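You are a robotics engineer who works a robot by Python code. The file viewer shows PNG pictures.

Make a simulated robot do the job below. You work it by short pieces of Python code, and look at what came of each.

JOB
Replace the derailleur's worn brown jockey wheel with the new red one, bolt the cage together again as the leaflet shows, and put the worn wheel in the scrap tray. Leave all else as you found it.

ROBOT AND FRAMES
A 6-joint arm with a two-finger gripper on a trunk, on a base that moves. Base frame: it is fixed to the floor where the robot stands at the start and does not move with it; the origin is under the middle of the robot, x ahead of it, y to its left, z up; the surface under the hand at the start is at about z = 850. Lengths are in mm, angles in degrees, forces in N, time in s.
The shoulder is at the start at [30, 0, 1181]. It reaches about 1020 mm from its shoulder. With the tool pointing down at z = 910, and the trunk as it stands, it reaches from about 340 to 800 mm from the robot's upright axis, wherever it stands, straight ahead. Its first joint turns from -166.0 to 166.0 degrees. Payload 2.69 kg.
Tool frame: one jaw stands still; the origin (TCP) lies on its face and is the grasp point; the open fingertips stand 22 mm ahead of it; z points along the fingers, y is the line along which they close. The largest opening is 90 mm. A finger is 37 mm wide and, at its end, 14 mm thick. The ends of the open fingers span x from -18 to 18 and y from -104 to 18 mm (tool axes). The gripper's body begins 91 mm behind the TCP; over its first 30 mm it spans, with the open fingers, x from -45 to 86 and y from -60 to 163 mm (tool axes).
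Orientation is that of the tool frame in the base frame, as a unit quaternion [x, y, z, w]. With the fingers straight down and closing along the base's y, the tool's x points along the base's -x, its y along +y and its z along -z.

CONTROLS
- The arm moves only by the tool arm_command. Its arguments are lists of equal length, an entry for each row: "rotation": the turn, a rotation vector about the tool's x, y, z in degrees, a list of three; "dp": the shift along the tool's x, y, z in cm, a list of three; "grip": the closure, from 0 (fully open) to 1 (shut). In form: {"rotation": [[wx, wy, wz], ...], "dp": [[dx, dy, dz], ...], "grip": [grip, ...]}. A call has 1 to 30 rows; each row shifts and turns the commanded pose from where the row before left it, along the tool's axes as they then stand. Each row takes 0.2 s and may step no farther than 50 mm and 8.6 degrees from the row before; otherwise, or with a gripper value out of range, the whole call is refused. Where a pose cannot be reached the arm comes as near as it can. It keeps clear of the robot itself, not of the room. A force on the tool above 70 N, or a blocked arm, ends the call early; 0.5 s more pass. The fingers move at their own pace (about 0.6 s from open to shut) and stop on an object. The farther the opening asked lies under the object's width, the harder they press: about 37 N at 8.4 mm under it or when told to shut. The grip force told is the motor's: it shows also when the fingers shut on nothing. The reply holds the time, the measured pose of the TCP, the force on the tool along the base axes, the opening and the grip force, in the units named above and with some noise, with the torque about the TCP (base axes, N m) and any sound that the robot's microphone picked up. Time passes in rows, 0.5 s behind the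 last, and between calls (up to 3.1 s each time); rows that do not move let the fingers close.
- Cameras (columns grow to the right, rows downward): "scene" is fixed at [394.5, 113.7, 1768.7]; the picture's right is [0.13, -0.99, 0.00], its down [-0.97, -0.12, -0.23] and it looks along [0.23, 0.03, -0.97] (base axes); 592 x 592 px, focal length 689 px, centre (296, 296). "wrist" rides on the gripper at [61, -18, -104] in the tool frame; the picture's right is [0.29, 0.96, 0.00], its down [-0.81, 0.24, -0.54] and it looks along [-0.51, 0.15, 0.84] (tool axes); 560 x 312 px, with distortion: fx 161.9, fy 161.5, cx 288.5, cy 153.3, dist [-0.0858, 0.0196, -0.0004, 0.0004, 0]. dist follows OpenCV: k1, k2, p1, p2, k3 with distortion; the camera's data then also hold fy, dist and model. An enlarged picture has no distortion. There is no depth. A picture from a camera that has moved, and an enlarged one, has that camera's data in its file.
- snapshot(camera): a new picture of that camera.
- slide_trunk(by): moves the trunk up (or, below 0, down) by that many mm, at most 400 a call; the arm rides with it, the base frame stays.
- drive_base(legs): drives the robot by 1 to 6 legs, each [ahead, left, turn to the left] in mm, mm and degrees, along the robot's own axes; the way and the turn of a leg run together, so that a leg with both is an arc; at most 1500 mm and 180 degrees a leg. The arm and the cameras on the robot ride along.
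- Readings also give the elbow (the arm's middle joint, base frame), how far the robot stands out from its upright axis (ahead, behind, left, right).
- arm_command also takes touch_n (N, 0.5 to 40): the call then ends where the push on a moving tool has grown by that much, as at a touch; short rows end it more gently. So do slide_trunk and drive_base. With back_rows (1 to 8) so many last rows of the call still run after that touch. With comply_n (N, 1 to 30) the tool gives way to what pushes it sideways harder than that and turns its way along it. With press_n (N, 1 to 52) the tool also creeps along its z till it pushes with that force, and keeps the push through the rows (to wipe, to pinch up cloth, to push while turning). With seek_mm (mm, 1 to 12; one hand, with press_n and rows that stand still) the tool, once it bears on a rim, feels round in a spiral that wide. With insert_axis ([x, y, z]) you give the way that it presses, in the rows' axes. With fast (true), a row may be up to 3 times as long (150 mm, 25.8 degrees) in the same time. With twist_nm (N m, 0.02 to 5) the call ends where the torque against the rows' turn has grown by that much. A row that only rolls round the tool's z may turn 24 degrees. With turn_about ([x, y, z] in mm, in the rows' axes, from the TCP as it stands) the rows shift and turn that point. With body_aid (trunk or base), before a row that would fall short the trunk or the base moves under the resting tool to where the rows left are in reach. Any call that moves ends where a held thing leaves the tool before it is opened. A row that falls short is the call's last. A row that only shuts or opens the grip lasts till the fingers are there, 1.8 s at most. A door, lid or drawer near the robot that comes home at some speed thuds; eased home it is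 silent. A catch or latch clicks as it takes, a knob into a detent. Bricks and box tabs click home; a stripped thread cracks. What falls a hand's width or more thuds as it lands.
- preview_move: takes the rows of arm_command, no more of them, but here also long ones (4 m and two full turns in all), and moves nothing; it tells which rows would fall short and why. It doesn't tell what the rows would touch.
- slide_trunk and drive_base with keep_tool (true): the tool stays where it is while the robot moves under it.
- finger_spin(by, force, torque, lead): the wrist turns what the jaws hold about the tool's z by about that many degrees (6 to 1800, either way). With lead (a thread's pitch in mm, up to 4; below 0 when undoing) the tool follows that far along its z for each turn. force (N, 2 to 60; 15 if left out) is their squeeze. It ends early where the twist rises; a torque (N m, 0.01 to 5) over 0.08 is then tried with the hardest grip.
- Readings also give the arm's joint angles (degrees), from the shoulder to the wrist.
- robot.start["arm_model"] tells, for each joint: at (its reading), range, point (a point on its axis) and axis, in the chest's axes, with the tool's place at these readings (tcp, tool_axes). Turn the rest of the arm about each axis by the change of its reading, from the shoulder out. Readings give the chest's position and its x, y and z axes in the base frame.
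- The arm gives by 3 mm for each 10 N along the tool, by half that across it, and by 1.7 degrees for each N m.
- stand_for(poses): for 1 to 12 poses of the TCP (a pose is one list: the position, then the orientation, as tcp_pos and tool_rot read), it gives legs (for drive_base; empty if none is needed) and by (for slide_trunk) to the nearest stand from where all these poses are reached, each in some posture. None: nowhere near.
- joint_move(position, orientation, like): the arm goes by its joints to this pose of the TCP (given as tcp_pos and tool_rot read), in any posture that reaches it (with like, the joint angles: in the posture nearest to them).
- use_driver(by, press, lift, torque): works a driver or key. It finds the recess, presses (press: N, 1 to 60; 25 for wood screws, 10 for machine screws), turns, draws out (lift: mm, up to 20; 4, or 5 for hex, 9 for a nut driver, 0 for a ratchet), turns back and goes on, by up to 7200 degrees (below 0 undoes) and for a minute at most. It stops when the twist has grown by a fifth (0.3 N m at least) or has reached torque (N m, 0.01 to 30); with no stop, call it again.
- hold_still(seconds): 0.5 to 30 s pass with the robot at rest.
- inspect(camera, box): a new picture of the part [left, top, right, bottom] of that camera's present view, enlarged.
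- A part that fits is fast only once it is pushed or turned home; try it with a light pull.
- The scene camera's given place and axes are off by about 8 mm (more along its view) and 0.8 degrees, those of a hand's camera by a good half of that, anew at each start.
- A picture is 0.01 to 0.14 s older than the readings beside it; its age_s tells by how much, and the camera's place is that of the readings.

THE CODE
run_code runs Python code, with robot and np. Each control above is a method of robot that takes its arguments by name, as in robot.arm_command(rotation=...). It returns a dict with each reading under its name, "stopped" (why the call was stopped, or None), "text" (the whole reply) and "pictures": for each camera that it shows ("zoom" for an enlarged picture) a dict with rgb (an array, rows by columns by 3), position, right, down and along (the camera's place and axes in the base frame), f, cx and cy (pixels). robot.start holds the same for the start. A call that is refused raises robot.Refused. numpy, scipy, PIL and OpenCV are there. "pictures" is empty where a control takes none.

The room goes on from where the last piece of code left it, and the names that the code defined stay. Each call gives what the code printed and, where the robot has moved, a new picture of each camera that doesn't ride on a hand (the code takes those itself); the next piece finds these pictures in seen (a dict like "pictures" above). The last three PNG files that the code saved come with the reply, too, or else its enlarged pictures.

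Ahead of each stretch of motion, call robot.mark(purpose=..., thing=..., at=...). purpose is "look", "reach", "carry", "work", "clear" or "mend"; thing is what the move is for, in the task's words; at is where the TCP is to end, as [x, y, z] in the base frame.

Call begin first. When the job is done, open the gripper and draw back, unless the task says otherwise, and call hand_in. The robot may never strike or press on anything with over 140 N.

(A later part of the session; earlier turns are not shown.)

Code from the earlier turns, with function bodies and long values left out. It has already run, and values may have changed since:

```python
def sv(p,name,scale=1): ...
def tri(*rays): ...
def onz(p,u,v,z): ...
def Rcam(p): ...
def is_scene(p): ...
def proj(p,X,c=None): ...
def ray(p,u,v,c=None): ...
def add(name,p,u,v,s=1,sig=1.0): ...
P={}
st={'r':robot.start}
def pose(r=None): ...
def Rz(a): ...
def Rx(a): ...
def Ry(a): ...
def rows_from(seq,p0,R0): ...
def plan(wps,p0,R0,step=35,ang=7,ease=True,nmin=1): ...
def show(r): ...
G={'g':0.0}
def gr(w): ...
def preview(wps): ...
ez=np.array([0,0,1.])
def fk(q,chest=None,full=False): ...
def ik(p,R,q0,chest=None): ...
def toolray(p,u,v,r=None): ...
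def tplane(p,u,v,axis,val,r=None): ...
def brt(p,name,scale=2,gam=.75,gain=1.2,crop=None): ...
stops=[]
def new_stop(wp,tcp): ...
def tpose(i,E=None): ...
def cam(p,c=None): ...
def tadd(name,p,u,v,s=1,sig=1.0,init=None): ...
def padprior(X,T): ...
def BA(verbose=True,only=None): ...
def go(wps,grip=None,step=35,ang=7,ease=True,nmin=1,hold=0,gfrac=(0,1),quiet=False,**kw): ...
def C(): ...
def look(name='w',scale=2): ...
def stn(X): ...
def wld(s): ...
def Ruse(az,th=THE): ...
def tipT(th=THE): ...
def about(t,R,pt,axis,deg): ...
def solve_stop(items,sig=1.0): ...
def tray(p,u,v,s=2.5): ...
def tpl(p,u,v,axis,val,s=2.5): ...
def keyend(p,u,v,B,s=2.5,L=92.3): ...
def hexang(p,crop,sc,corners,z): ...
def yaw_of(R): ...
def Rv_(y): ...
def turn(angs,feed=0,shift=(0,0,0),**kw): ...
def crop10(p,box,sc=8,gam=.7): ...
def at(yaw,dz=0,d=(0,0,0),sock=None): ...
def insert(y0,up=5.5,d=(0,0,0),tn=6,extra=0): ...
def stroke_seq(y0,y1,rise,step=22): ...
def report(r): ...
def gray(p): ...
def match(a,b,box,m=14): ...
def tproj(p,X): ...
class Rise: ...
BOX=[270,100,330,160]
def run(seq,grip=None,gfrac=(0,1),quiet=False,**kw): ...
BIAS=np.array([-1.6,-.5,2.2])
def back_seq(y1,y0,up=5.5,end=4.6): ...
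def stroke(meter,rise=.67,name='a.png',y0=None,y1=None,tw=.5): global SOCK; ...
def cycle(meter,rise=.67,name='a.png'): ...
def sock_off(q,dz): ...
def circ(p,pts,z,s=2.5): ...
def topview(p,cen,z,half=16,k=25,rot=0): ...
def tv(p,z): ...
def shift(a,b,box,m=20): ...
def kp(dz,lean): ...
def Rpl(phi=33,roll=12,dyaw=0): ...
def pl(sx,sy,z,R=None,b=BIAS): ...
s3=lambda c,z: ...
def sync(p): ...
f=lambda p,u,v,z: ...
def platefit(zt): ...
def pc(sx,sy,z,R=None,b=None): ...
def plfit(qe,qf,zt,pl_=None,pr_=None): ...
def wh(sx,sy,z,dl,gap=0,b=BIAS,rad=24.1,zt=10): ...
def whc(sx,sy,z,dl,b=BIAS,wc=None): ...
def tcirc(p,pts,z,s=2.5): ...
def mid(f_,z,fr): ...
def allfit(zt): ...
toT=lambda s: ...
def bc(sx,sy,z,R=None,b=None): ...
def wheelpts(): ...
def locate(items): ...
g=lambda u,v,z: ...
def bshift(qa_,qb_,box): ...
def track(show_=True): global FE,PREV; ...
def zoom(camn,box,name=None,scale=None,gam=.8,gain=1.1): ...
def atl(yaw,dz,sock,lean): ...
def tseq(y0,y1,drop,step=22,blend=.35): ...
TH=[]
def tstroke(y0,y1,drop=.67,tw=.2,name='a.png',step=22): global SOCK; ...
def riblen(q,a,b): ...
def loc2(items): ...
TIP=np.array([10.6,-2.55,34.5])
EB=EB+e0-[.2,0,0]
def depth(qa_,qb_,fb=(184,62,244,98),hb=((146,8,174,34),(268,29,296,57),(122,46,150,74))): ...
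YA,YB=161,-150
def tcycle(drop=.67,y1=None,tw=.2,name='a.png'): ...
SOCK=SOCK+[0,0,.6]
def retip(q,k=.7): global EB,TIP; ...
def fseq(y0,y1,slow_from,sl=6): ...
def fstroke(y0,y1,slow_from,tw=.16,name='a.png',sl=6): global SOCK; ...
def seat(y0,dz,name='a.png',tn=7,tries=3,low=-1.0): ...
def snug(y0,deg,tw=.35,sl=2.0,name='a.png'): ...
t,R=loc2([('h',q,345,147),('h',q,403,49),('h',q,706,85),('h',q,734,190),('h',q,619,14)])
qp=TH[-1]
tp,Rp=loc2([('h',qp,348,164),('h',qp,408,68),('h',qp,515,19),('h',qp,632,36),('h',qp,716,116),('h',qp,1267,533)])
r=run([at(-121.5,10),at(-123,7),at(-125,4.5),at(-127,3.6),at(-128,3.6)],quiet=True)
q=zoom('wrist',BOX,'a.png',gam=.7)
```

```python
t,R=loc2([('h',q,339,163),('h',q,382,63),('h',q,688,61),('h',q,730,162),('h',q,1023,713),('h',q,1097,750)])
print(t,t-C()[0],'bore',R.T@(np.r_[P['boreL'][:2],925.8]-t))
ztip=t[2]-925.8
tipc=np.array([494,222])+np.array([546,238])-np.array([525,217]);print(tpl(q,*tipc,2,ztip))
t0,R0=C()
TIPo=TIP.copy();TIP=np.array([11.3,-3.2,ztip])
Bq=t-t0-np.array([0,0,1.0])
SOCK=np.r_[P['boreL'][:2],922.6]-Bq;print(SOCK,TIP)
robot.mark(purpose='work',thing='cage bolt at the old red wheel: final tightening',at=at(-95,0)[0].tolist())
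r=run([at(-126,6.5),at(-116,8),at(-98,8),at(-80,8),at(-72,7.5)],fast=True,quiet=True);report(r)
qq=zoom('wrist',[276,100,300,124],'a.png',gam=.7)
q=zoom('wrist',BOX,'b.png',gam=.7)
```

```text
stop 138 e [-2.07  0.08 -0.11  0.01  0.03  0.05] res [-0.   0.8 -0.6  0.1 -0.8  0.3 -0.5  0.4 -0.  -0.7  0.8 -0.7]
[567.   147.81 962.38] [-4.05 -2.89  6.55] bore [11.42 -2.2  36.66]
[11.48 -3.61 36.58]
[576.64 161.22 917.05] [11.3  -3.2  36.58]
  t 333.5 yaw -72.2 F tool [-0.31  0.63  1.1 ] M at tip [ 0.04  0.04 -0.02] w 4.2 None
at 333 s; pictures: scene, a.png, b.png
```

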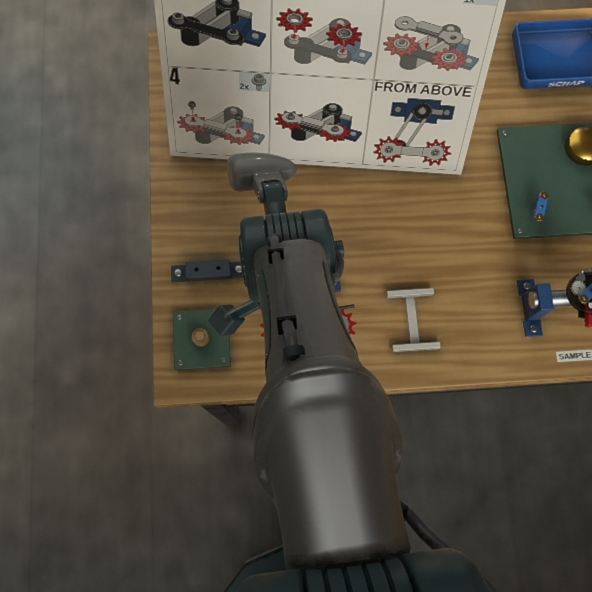

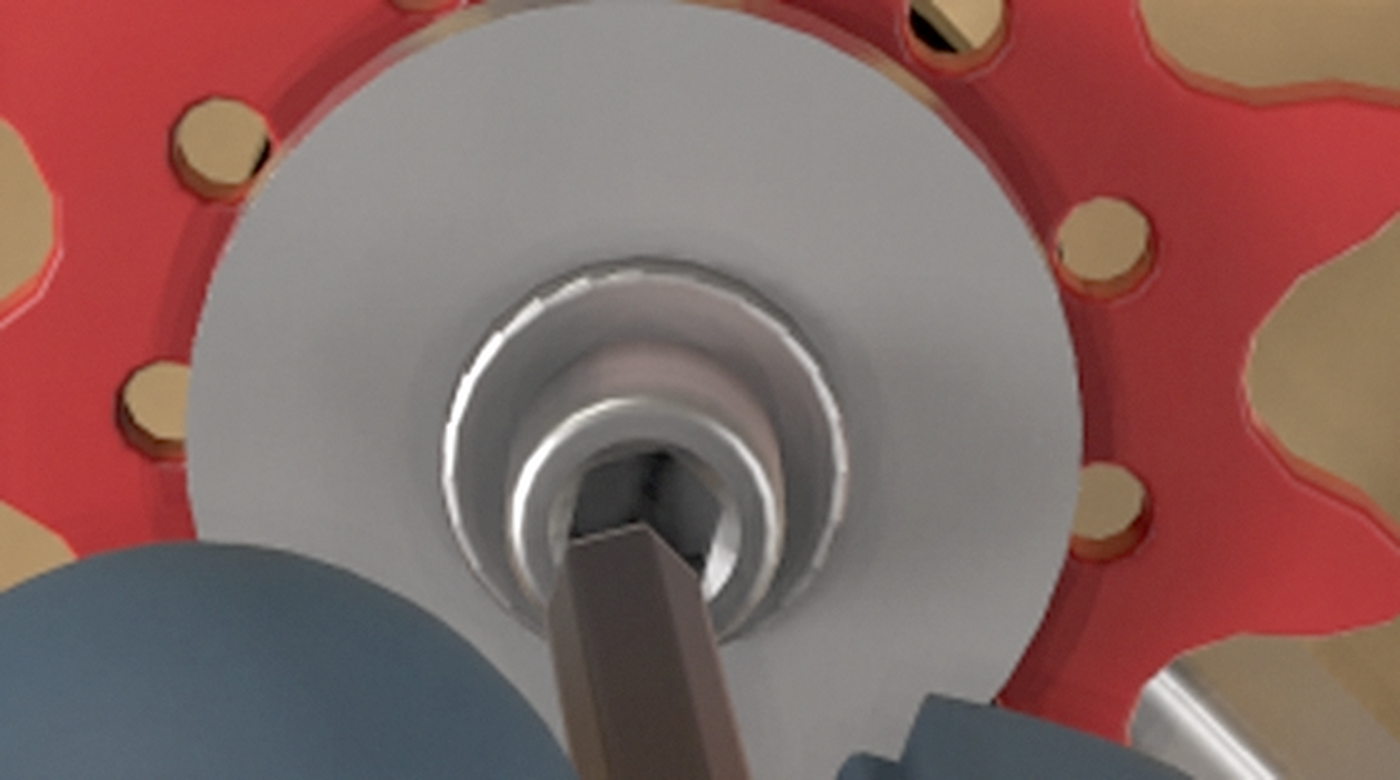

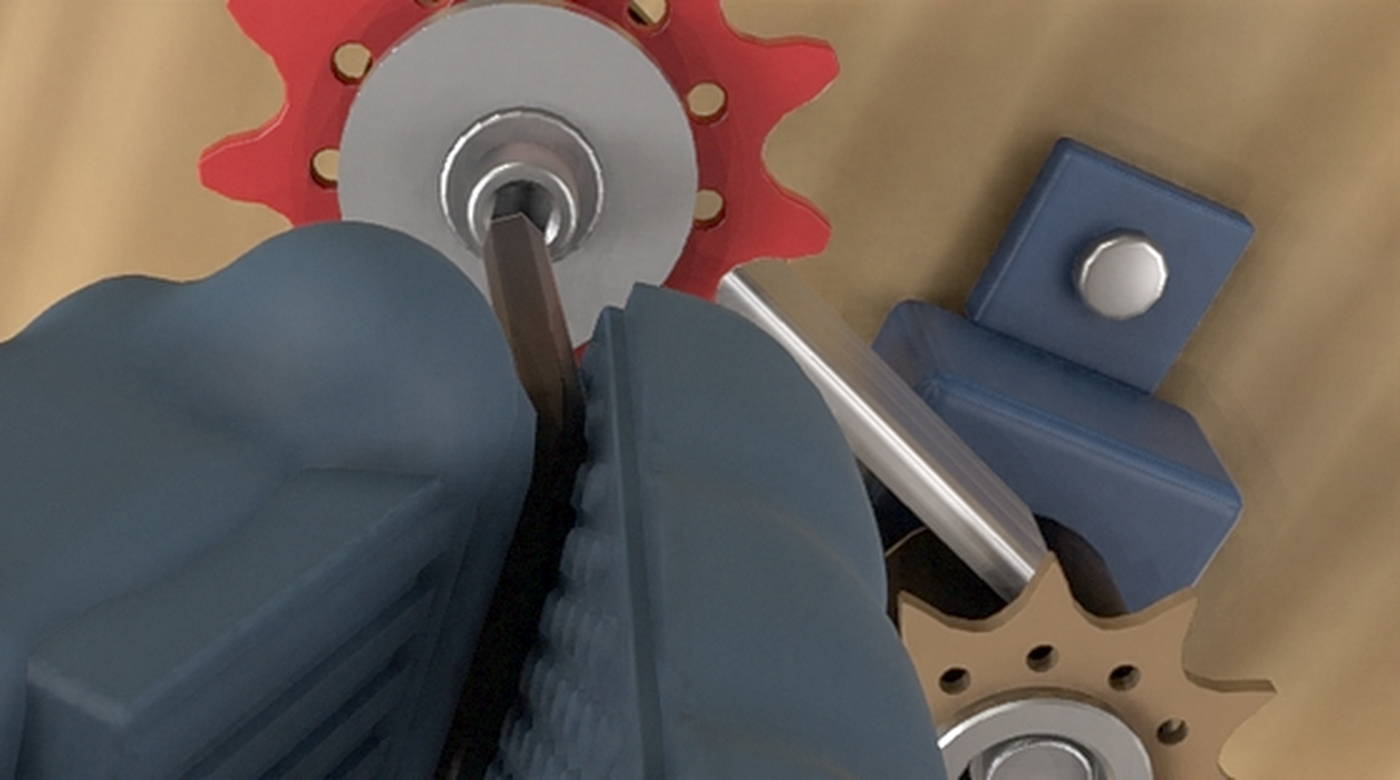

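```python
def settip(q,uv,z):
    global TIP,EB
    TIP=tpl(q,*uv,2,z);d=tpl(q,*uv,2,35)-tpl(q,525,261,2,35);EB=np.array([-.52,-.96,0])+[d[0],d[1],0];print('TIP',TIP,'EB',EB)
t0,R0=C();old=t0+R0@TIP
settip(q,(514,245),36.6)
t,R=loc2([('h',q,351,63),('h',q,707,101),('h',q,706,205),('t',q,200,168),('t',q,831,232)])
dz=(t+R@TIP)[2]-922.6;print('dz',dz,'bore-tip',R.T@(np.r_[P['boreL'][:2],922.6]-t)-TIP,sock_off(q,dz),t-t0)
SOCK[2]=(t0+R0@TIP)[2]-dz-.4
yS=-72.2
ok=seat(yS,dz)
report(st['r'])
```

```text
TIP [11.31 -3.63 36.6 ] EB [ 0.39 -2.03  0.  ]
stop 139 e [-1.35 -0.98  0.59 -0.01  0.02 -0.  ] res [ 0.1 -1.6  0.1 -1.3  0.1 -0.3 -1.2  1.3 -0.2  2.2]
dz 6.937067120625898 bore-tip [1.11 0.06 6.94] (array([0.05, 0.56, 0.  ]), 0.71) [-3.56 -3.83  5.04]
  off [0.05 0.56] 0.7;  chk [-0.26  0.15] [ 0.77  1.19 -4.2 ] -1.0;  seated
  t 334.8 yaw -72.4 F tool [ 0.79  1.2  -4.19] M at tip [ 0.01 -0.01 -0.04] w 4.2 None
at 335 s; pictures: scene, 524_zoom.png, 526_zoom.png
```

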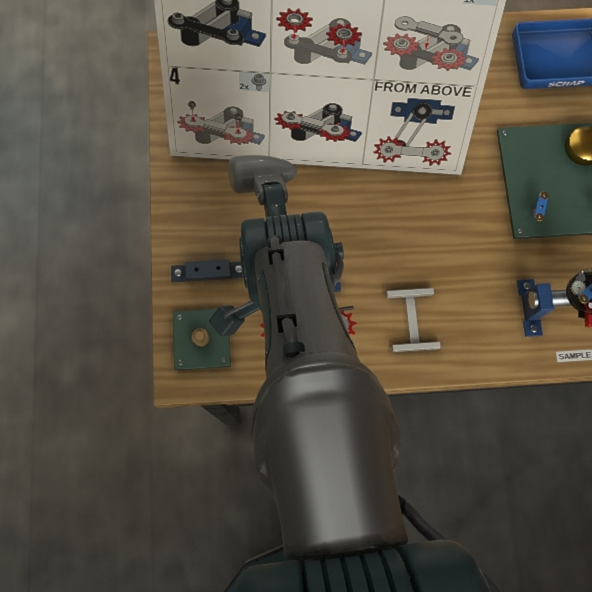

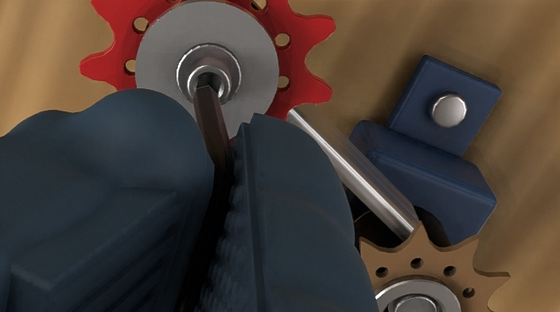

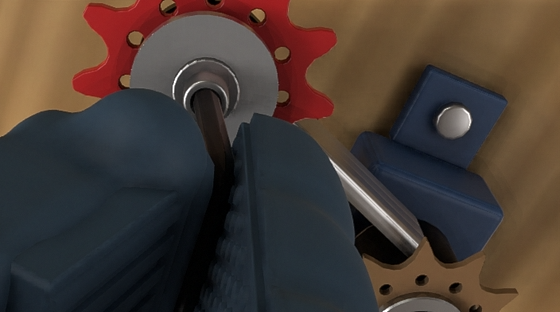

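```python
t0,R0=C();SOCK=t0+R0@TIP+ez*.3
ys=[4,8,11]+list(np.arange(13.5,48,2.5))
r=run([at(yS-a,-.4) for a in ys],twist_nm=.38,quiet=True);report(r);print(r['text'])
ye=yaw_of(pose()[1])
if r['stopped']:st['cmd']=at(ye,-.1)
q=zoom('wrist',BOX,'a.png',gam=.7);qk5=zoom('wrist',[225,120,335,230],'b.png',gam=.7)
```

```text
t 339.2 yaw -98.2 F tool [-0.94  0.44 -0.9 ] M at tip [-0.08  0.07 -0.17] w 4.2 stopped in row 10: the torque grew by the amount asked; the commanded pose is now the measured one
time_s: 339.2
tcp_pos: [574.2, 147.6, 959.2]
tool_rot: [0.756, 0.655, 0.004, 0.0]
wrist_force: [0.3, -1.0, 0.9]
moment: [0.03, -0.1, 0.17]
gripper_width: 4.2
grasp_force: 34.7
joint angles: [-15.1, 40.1, 0.0, 100.9, 0.3, 38.3, 113.1]
elbow: [311.7, 78.4, 1465.8]
joints allow a turn about the tool's z of: [60.0, -280.0]
trunk travel left (down, up): [-250.0, 290.0]
robot x, y, heading: [-5.9, 0.8, 0.1]
stands out: [753.0, 270.0, 270.0, 270.0]
chest position: [3.6, 0.3, 1181.6]
chest axes: [[1.0, 0.0, -0.0031], [0.0, 1.0, -0.0006], [0.0031, 0.0006, 1.0]]
stopped in row 10: the torque grew by the amount asked; the commanded pose is now the measured one
at 339 s; pictures: scene, a.png, b.png
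```

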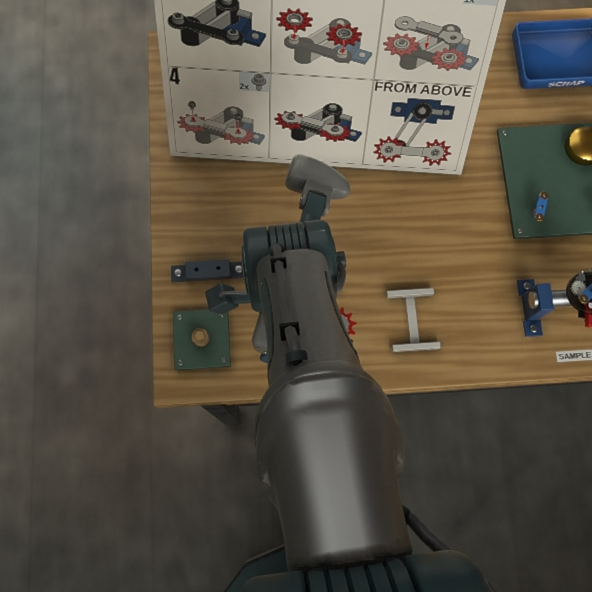

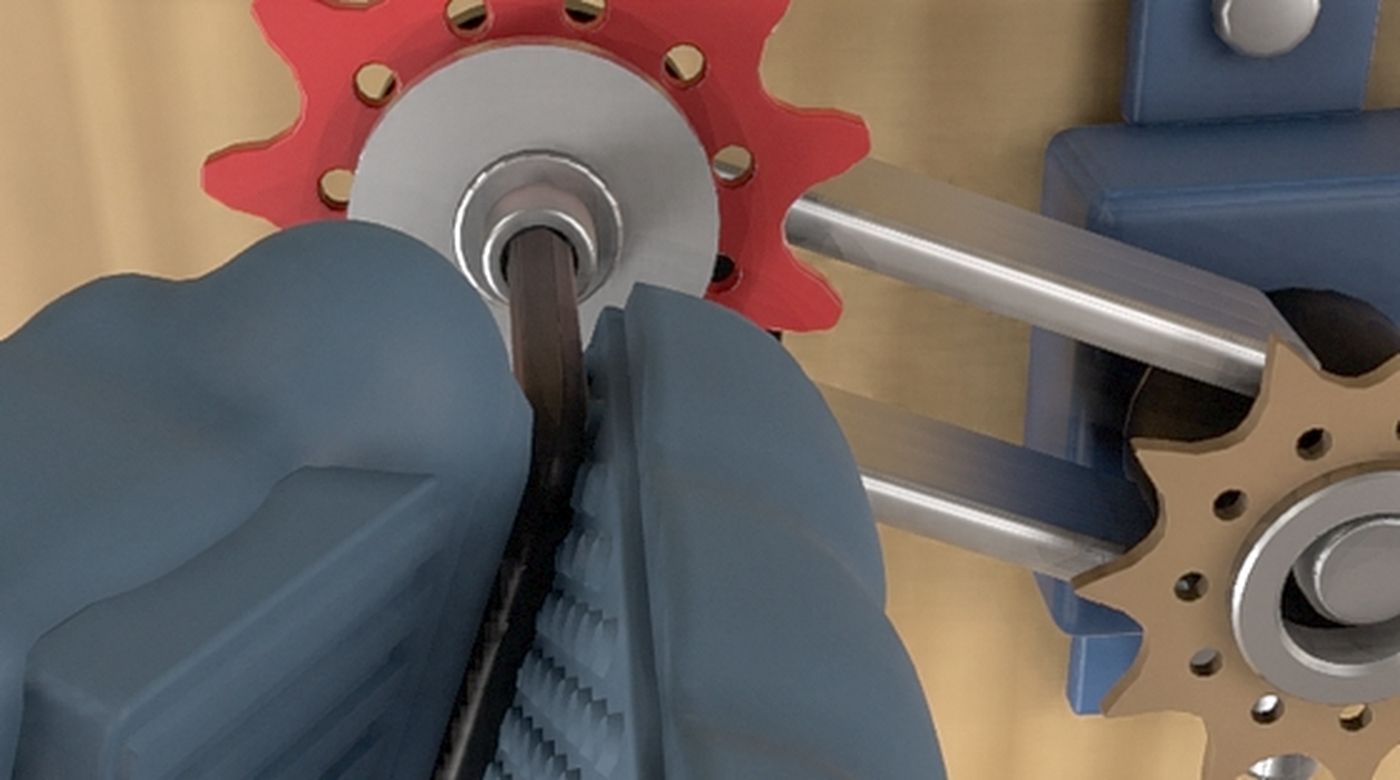

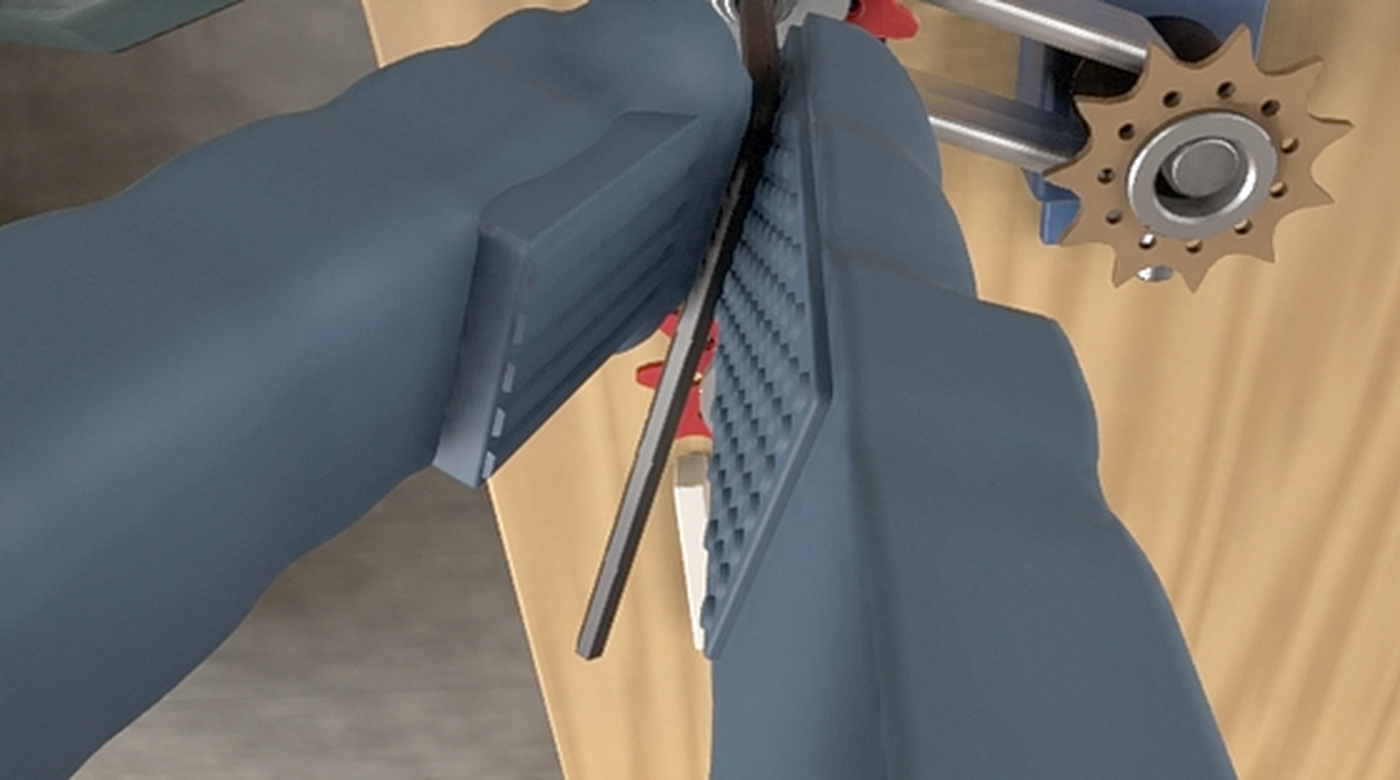

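```python
import inspect as _I
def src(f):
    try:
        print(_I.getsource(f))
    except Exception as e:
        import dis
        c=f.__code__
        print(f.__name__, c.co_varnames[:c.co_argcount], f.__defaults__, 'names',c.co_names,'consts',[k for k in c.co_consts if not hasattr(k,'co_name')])
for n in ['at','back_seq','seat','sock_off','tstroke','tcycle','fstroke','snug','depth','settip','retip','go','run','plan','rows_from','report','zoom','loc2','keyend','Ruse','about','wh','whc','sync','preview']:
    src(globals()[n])
print(st, SOCK, TIP, EB, BIAS, G, TH, YA, YB)
print({k:(np.round(v,1) if isinstance(v,np.ndarray) else v) for k,v in P.items()})
```

```text
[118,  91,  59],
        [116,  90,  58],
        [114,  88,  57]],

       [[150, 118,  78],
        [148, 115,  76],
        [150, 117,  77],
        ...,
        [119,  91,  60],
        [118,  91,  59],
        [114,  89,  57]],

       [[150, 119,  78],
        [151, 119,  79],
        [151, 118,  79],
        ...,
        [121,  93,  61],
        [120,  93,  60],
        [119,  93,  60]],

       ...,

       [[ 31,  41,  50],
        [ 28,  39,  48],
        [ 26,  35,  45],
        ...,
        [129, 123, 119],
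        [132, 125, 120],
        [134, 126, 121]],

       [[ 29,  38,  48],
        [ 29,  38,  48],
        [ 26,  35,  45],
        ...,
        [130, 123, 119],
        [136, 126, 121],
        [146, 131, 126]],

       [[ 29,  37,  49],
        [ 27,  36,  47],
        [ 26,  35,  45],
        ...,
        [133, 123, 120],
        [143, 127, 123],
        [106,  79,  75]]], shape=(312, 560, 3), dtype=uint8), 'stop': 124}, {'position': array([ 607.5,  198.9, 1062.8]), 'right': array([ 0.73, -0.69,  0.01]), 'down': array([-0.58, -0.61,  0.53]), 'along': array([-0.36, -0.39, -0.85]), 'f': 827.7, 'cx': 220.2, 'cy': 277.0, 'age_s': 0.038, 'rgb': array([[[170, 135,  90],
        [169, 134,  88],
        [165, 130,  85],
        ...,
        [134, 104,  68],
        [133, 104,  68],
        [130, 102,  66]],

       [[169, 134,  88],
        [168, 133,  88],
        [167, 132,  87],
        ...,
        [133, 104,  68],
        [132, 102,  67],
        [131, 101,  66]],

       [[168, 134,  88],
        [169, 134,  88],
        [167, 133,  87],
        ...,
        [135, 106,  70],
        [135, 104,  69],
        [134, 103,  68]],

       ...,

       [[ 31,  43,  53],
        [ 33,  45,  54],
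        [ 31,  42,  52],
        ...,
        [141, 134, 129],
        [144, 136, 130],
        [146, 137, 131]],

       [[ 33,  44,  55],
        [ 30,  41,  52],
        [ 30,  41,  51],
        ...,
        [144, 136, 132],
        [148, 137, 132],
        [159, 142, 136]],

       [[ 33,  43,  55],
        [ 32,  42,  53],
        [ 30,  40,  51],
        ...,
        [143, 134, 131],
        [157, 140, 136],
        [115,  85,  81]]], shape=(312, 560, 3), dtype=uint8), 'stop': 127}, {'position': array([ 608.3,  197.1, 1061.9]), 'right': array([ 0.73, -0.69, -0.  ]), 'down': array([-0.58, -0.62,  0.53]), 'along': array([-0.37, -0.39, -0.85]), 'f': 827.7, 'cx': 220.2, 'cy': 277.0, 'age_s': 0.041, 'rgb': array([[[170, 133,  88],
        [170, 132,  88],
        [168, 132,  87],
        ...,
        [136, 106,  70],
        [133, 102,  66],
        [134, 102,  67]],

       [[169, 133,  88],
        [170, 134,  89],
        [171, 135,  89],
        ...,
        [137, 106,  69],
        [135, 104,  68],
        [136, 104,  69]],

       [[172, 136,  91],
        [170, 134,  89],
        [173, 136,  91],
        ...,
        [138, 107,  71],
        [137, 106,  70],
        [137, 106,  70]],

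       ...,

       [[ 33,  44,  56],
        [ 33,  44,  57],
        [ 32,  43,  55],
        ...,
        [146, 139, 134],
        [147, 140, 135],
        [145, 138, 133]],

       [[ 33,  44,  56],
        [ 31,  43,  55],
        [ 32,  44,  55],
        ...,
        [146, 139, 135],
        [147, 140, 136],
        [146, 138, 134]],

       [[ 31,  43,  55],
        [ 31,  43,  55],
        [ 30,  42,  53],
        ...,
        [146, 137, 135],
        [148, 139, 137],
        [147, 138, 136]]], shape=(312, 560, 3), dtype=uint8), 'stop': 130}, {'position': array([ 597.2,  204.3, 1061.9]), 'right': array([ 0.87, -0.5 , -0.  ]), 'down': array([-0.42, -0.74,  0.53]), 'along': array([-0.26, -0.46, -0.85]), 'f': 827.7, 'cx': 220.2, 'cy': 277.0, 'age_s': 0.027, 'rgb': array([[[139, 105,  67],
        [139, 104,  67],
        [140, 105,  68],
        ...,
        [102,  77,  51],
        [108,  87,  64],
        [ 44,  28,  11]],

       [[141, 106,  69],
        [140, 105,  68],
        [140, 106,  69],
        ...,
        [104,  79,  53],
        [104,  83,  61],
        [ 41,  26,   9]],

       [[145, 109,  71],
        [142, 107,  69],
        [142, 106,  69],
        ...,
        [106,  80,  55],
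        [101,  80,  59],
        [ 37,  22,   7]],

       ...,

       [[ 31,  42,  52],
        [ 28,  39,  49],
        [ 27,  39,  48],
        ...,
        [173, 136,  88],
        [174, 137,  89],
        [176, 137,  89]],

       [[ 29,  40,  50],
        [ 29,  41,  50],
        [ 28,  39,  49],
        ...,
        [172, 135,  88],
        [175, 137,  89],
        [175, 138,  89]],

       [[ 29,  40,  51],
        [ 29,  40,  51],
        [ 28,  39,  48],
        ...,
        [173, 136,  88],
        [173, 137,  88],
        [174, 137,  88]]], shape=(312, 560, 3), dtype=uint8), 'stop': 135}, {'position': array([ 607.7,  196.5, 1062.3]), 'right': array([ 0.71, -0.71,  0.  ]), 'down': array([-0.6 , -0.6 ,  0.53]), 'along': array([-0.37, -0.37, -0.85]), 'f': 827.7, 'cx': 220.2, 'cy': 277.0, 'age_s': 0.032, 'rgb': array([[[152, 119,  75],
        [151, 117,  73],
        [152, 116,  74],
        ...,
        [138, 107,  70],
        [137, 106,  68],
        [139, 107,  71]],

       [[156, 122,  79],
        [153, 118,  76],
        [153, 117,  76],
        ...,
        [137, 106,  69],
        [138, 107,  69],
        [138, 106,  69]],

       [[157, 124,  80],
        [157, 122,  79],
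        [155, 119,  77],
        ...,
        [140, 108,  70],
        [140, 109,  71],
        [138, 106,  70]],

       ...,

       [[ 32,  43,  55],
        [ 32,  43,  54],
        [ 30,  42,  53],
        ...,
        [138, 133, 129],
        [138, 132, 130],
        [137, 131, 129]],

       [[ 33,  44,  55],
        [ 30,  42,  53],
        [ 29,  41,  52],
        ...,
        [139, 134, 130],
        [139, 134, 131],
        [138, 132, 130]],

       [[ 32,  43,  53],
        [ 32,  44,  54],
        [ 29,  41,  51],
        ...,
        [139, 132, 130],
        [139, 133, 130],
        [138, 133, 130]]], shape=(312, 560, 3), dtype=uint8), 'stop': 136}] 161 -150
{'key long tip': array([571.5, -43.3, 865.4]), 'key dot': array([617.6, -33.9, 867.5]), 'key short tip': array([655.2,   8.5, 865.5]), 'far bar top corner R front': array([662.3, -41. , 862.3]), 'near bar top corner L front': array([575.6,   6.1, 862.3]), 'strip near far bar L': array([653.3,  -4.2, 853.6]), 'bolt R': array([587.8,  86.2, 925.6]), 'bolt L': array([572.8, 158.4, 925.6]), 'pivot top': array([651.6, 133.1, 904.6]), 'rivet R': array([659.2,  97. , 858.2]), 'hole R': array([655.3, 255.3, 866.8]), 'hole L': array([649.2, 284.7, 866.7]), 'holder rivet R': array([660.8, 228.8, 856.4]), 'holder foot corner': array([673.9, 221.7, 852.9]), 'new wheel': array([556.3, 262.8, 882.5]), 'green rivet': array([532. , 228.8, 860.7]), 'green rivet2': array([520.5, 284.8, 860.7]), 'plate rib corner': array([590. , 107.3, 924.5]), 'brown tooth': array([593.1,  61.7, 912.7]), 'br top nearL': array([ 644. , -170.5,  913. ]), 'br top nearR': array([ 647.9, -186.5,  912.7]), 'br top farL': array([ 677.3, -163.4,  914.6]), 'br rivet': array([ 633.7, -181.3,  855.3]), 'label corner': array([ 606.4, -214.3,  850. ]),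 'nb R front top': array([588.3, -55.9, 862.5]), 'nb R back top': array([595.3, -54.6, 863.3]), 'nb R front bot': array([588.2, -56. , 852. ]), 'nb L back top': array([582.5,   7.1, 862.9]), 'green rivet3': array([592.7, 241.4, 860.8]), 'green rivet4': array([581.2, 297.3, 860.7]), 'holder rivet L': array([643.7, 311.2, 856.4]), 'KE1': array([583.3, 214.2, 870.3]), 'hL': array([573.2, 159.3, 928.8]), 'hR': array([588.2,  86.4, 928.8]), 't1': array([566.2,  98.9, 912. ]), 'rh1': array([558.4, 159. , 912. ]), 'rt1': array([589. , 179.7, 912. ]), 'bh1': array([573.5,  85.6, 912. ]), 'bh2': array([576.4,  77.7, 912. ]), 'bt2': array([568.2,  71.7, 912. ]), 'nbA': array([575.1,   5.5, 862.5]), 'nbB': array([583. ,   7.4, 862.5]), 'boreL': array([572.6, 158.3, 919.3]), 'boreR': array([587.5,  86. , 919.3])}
at 339 s; pictures: none, as the robot has not moved
```

```python
print(yaw_of(C()[1]), C()[0]+C()[1]@TIP-SOCK)
robot.mark(purpose='clear',thing='hex key from the left bolt',at=[float(x) for x in at(-84,9)[0]])
r=run([at(-94.5),at(-90),at(-86),at(-84),at(-84),at(-84)],quiet=True);report(r)
def Mtip(r):
    t,R=pose(r);F=np.array(r.get('mean force',r['wrist_force']));M=np.array(r['moment'])-np.cross(R@TIP/1000,F);return R.T@F,R.T@M
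q=zoom('wrist',BOX,'a.png',gam=.7)
```

```text
-98.18764094263847 [ 0.   0.  -0.1]
  t 340.4 yaw -84.2 F tool [-2.04  1.39 -0.55] M at tip [ 0.    0.03 -0.02] w 4.2 None
at 340 s; pictures: scene, a.png
```

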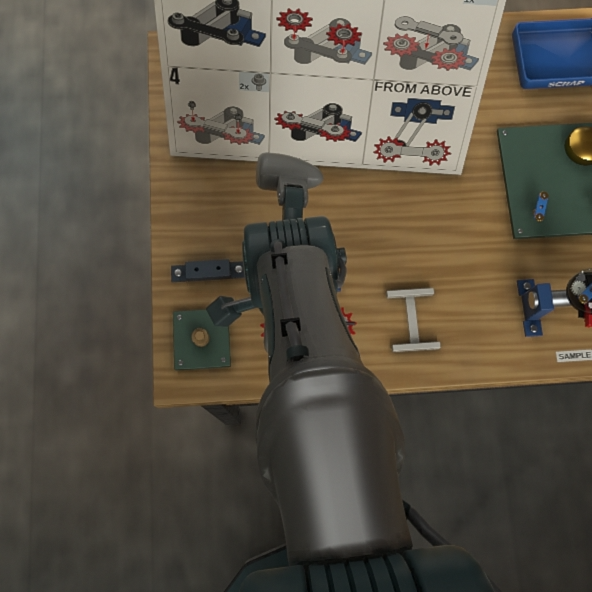

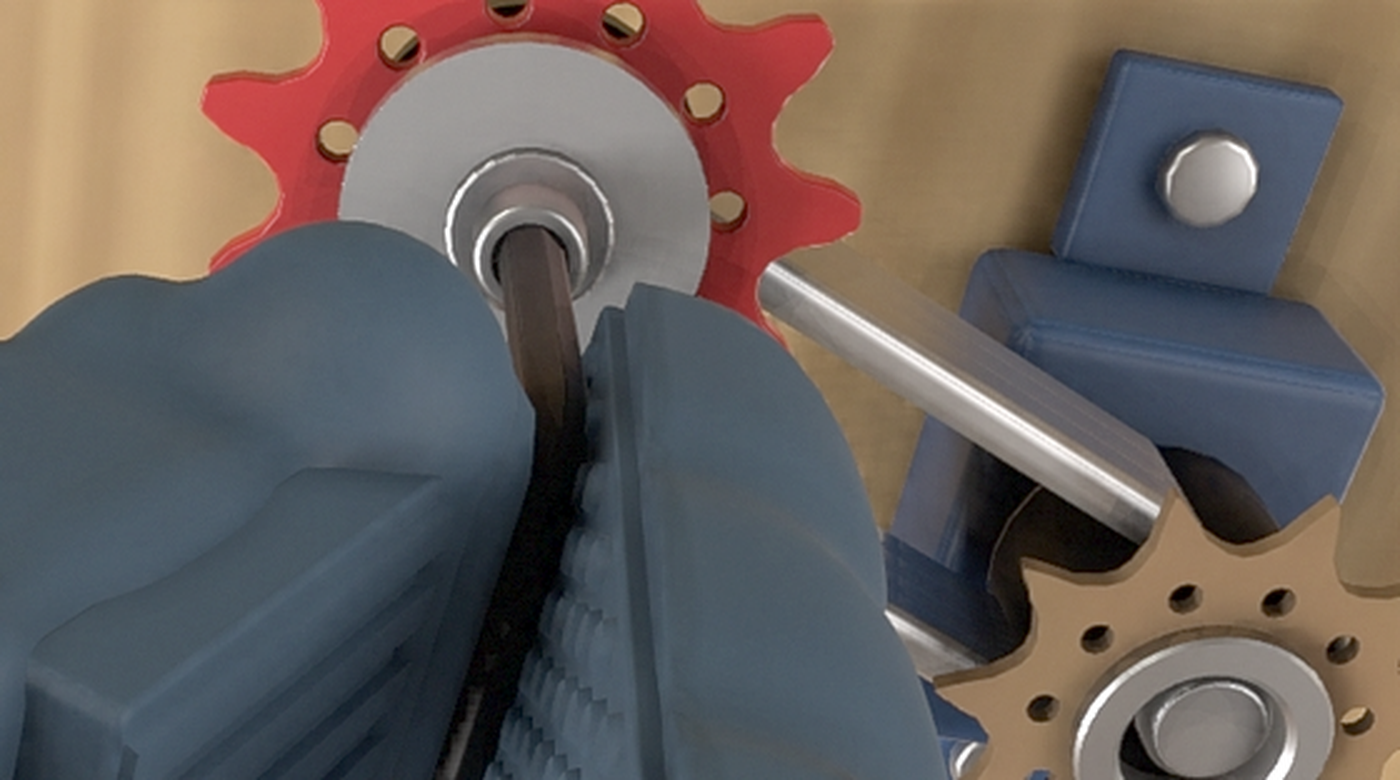

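```python
r=run([at(-83.5,1.2),at(-82.5,2.6),at(-82,4.5),at(-82,7),at(-82,9.5)],touch_n=6,quiet=True);report(r)
q=zoom('wrist',BOX,'a.png',gam=.7);qo=q
print(C()[0]+C()[1]@TIP-SOCK)
```

```text
t 341.8 yaw -82.3 F tool [-0.72  0.11 -0.4 ] M at tip [-0.04  0.02 -0.01] w 4.2 None
[0.  0.  9.5]
at 342 s; pictures: scene, a.png
```

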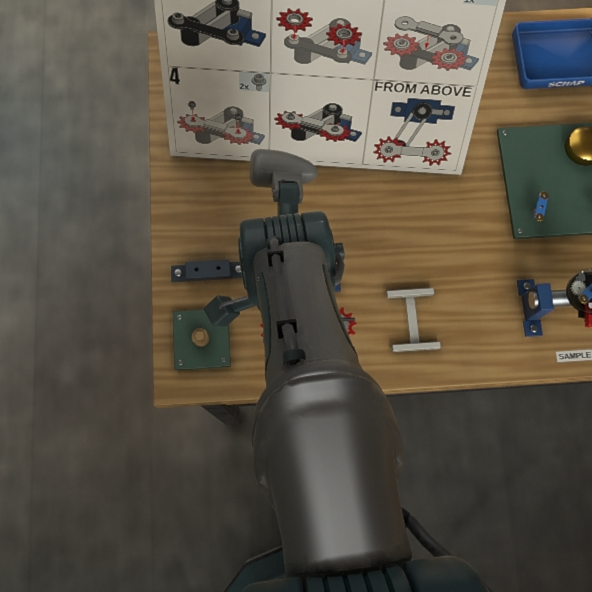

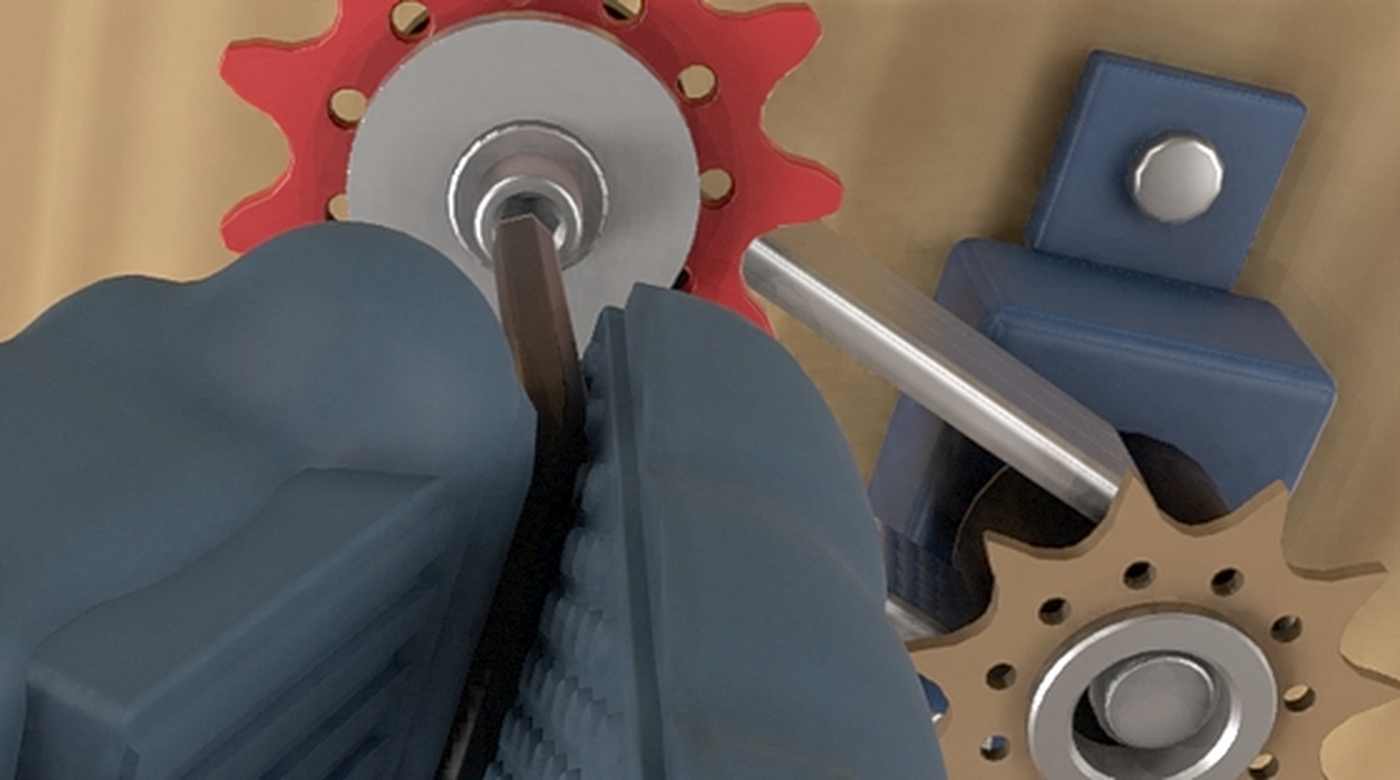

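```python
from PIL import Image
def crop(q,box,name,k=6,gam=.7):
    a=q['rgb'].astype(float)/255;a=np.clip(a**gam*1.1,0,1);im=Image.fromarray((a*255).astype('uint8'))
    b=[x/2.5 for x in box];im.resize((int((box[2]-box[0])*k),int((box[3]-box[1])*k)),Image.BICUBIC,box=b).save(name)
crop(qo,(440,130,620,310),'b.png',5)
qe=zoom('wrist',[225,120,335,230],'c.png',gam=.5)
print(sock_off(qo,9.5))
```

```text
(array([-1.59,  1.57,  0.  ]), 0.68)
at 342 s; pictures: b.png, c.png
```

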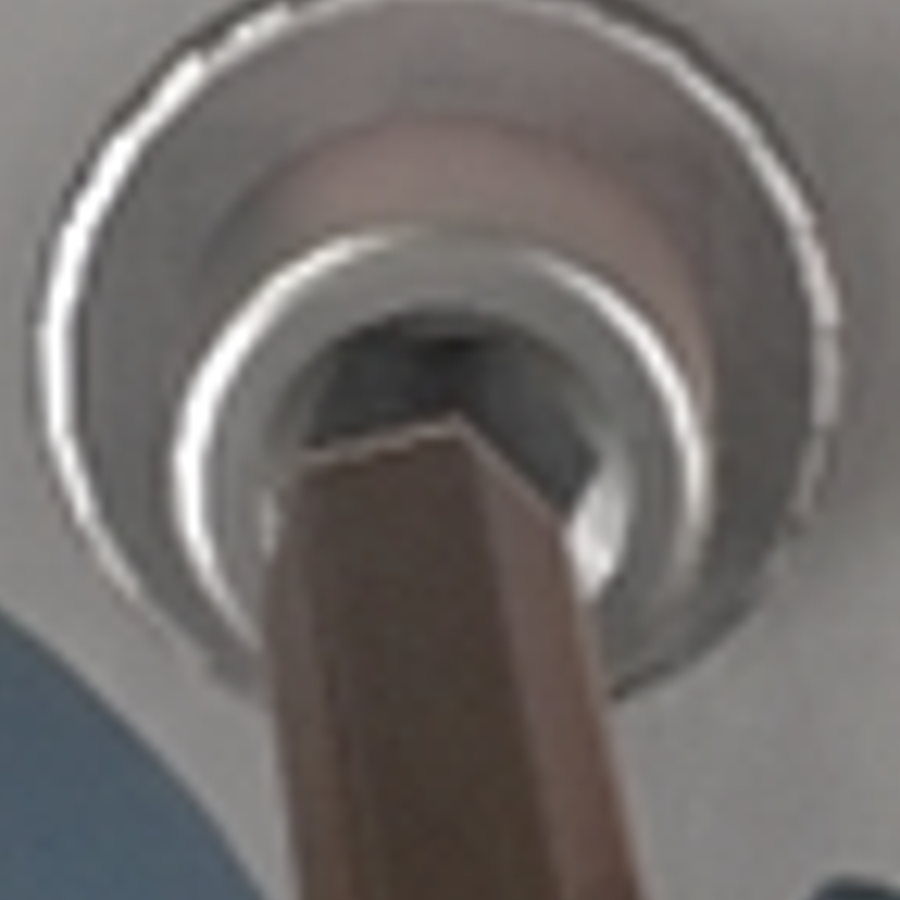

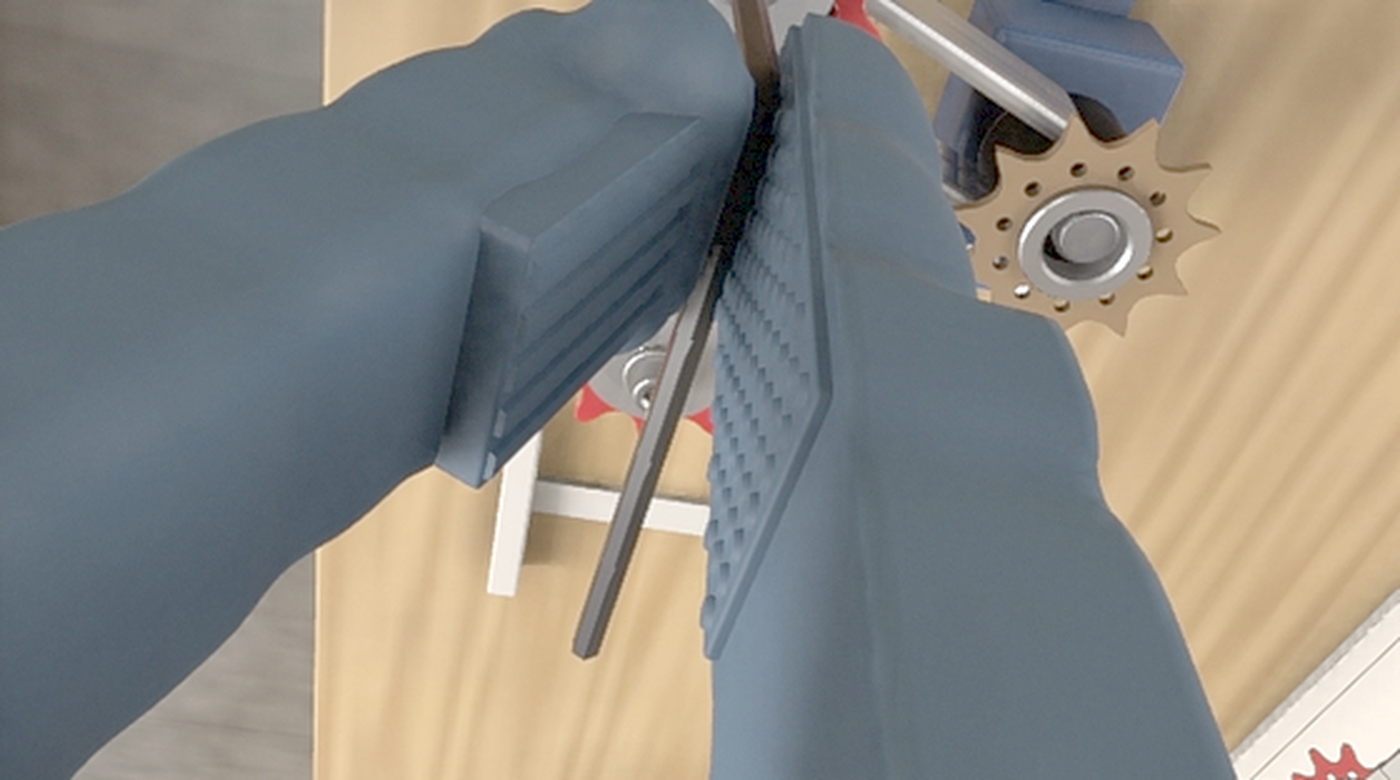

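```python
SOCKL=SOCK.copy()
settip(qo,(520.2,241.6),36.6)
d=P['boreR']-P['boreL'];SOCK=SOCKL+np.array([d[0],d[1],3.3])
YA,YB=152.6,-158.4
y0=yaw_of(C()[1]);s0=C()[0]+C()[1]@TIP;s1=SOCK+ez*5.2
n=12;w=np.ones(n);w[0]=.5;w[-1]=.35;w[-2]=.8;fs=np.cumsum(w)/w.sum()
seq=[]
for f in fs:
    g=min(1,f*1.12)
    s=s0+(s1-s0)*np.array([g,g,f])+ez*7*np.sin(np.pi*f)**.8 if f<1-1e-9 else s1
    seq.append(at(y0+(YA-y0)*f,0,sock=s))
print(np.diff(np.r_[y0,y0+(YA-y0)*fs]))
robot.mark(purpose='reach',thing='right cage bolt, with the hex key',at=[float(x) for x in seq[-1][0]])
r=run(seq,fast=True,quiet=True);report(r);print(r['joints'] if 'joints' in r else r.keys())
q=zoom('wrist',BOX,'a.png',gam=.7);qr0=q
print(sock_off(q,5.2))
crop(q,(440,130,620,310),'b.png',5)
```

```text
TIP [11.68 -3.28 36.6 ] EB [ 0.76 -1.68  0.  ]
[11.01 22.03 22.03 22.03 22.03 22.03 22.03 22.03 22.03 22.03 17.62  7.71]
  t 344.8 yaw 152.2 F tool [ 0.74 -0.5   1.01] M at tip [-0.   -0.01  0.01] w 4.2 None
dict_keys(['stopped', 'text', 'time_s', 'tcp_pos', 'tool_rot', 'wrist_force', 'moment', 'gripper_width', 'grasp_force', 'joint angles', 'elbow', "joints allow a turn about the tool's z of", 'trunk travel left (down, up)', 'robot x, y, heading', 'stands out', 'chest position', 'chest axes', 'pictures'])
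(array([0.84, 0.38, 0.  ]), 0.86)
at 345 s; pictures: scene, a.png, b.png
```

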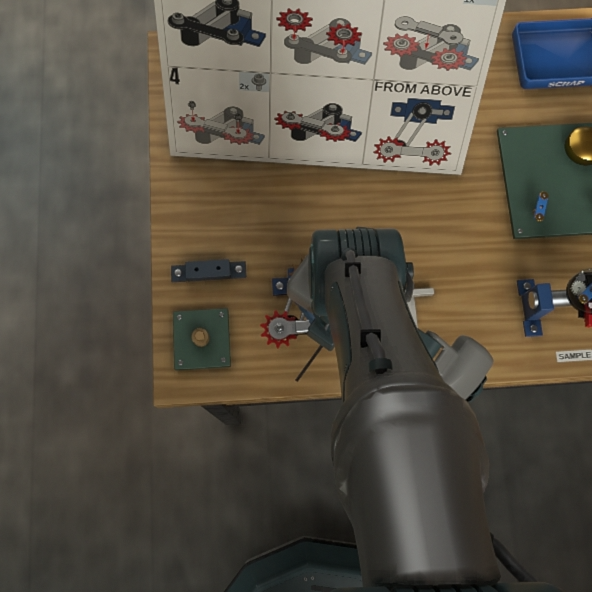

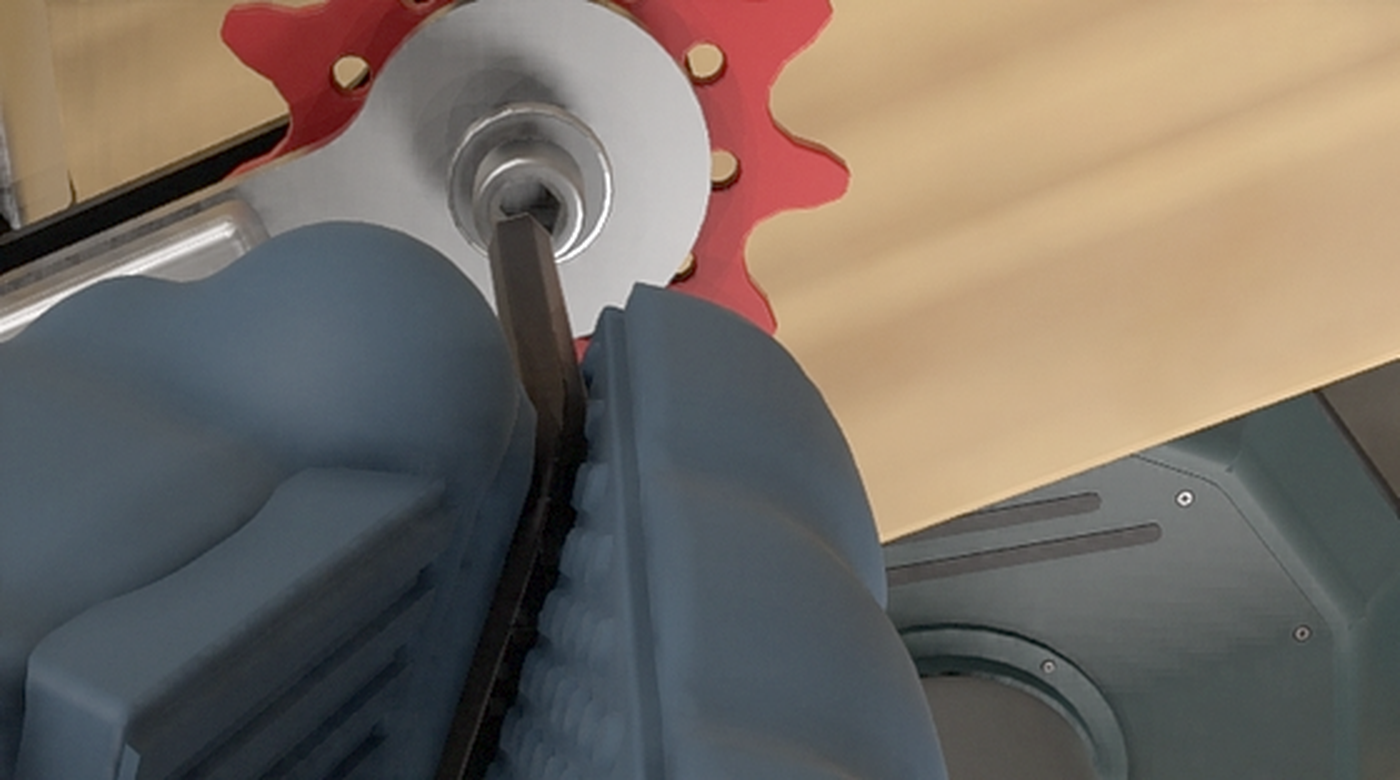

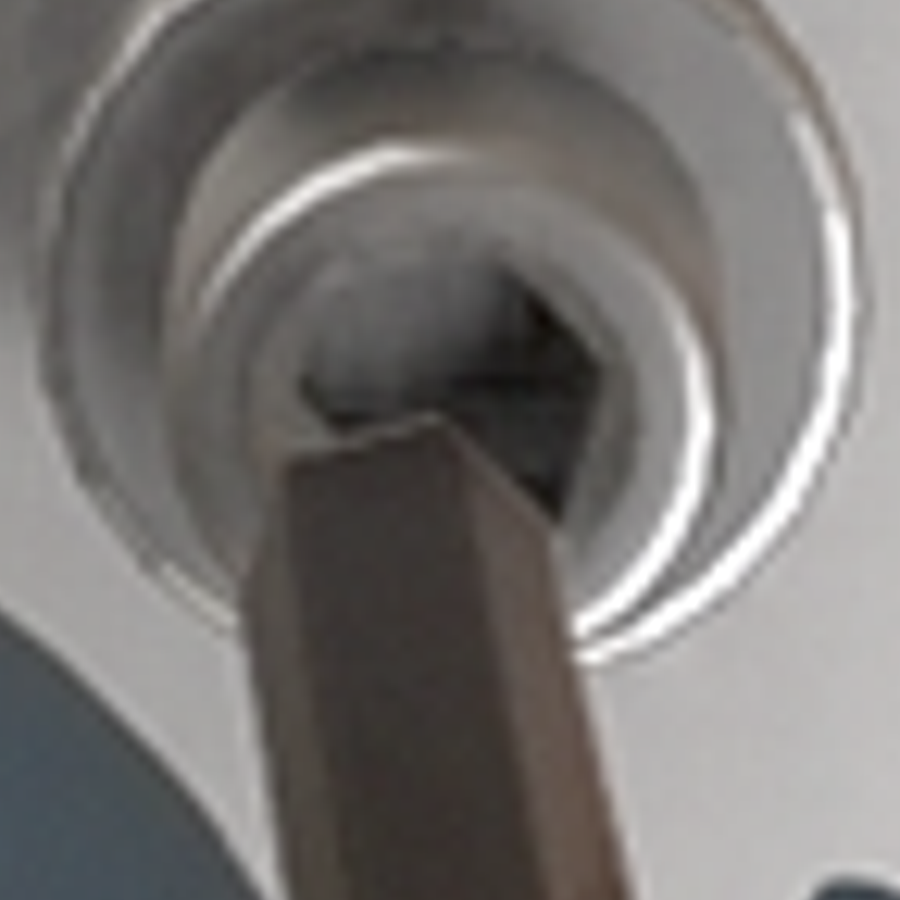

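```python
settip(qr0,(518,241.6),36.6)
robot.mark(purpose='work',thing='right cage bolt',at=[float(x) for x in at(YA)[0]])
ok=seat(YA,5.2,'a.png',tries=1)
q=zoom('wrist',BOX,'a.png',gam=.7);report(st['r']);print(C()[0]+C()[1]@TIP-SOCK, pose()[0]-C()[0], sock_off(q,0))
```

```text
TIP [11.64 -3.43 36.6 ] EB [ 0.71 -1.83  0.  ]
  off [0.89 0.53] 0.86;  chk [-0.38  0.11] [ 0.5   0.53 -3.5 ] -1.0;  seated
  t 346.0 yaw 152.1 F tool [ 0.53  0.5  -3.5 ] M at tip [0.   0.02 0.02] w 4.2 None
[ 0.44 -0.7  -1.  ] [-5.01 -3.17  7.81] (array([-0.38,  0.11,  0.  ]), 0.91)
at 346 s; pictures: scene, a.png
```

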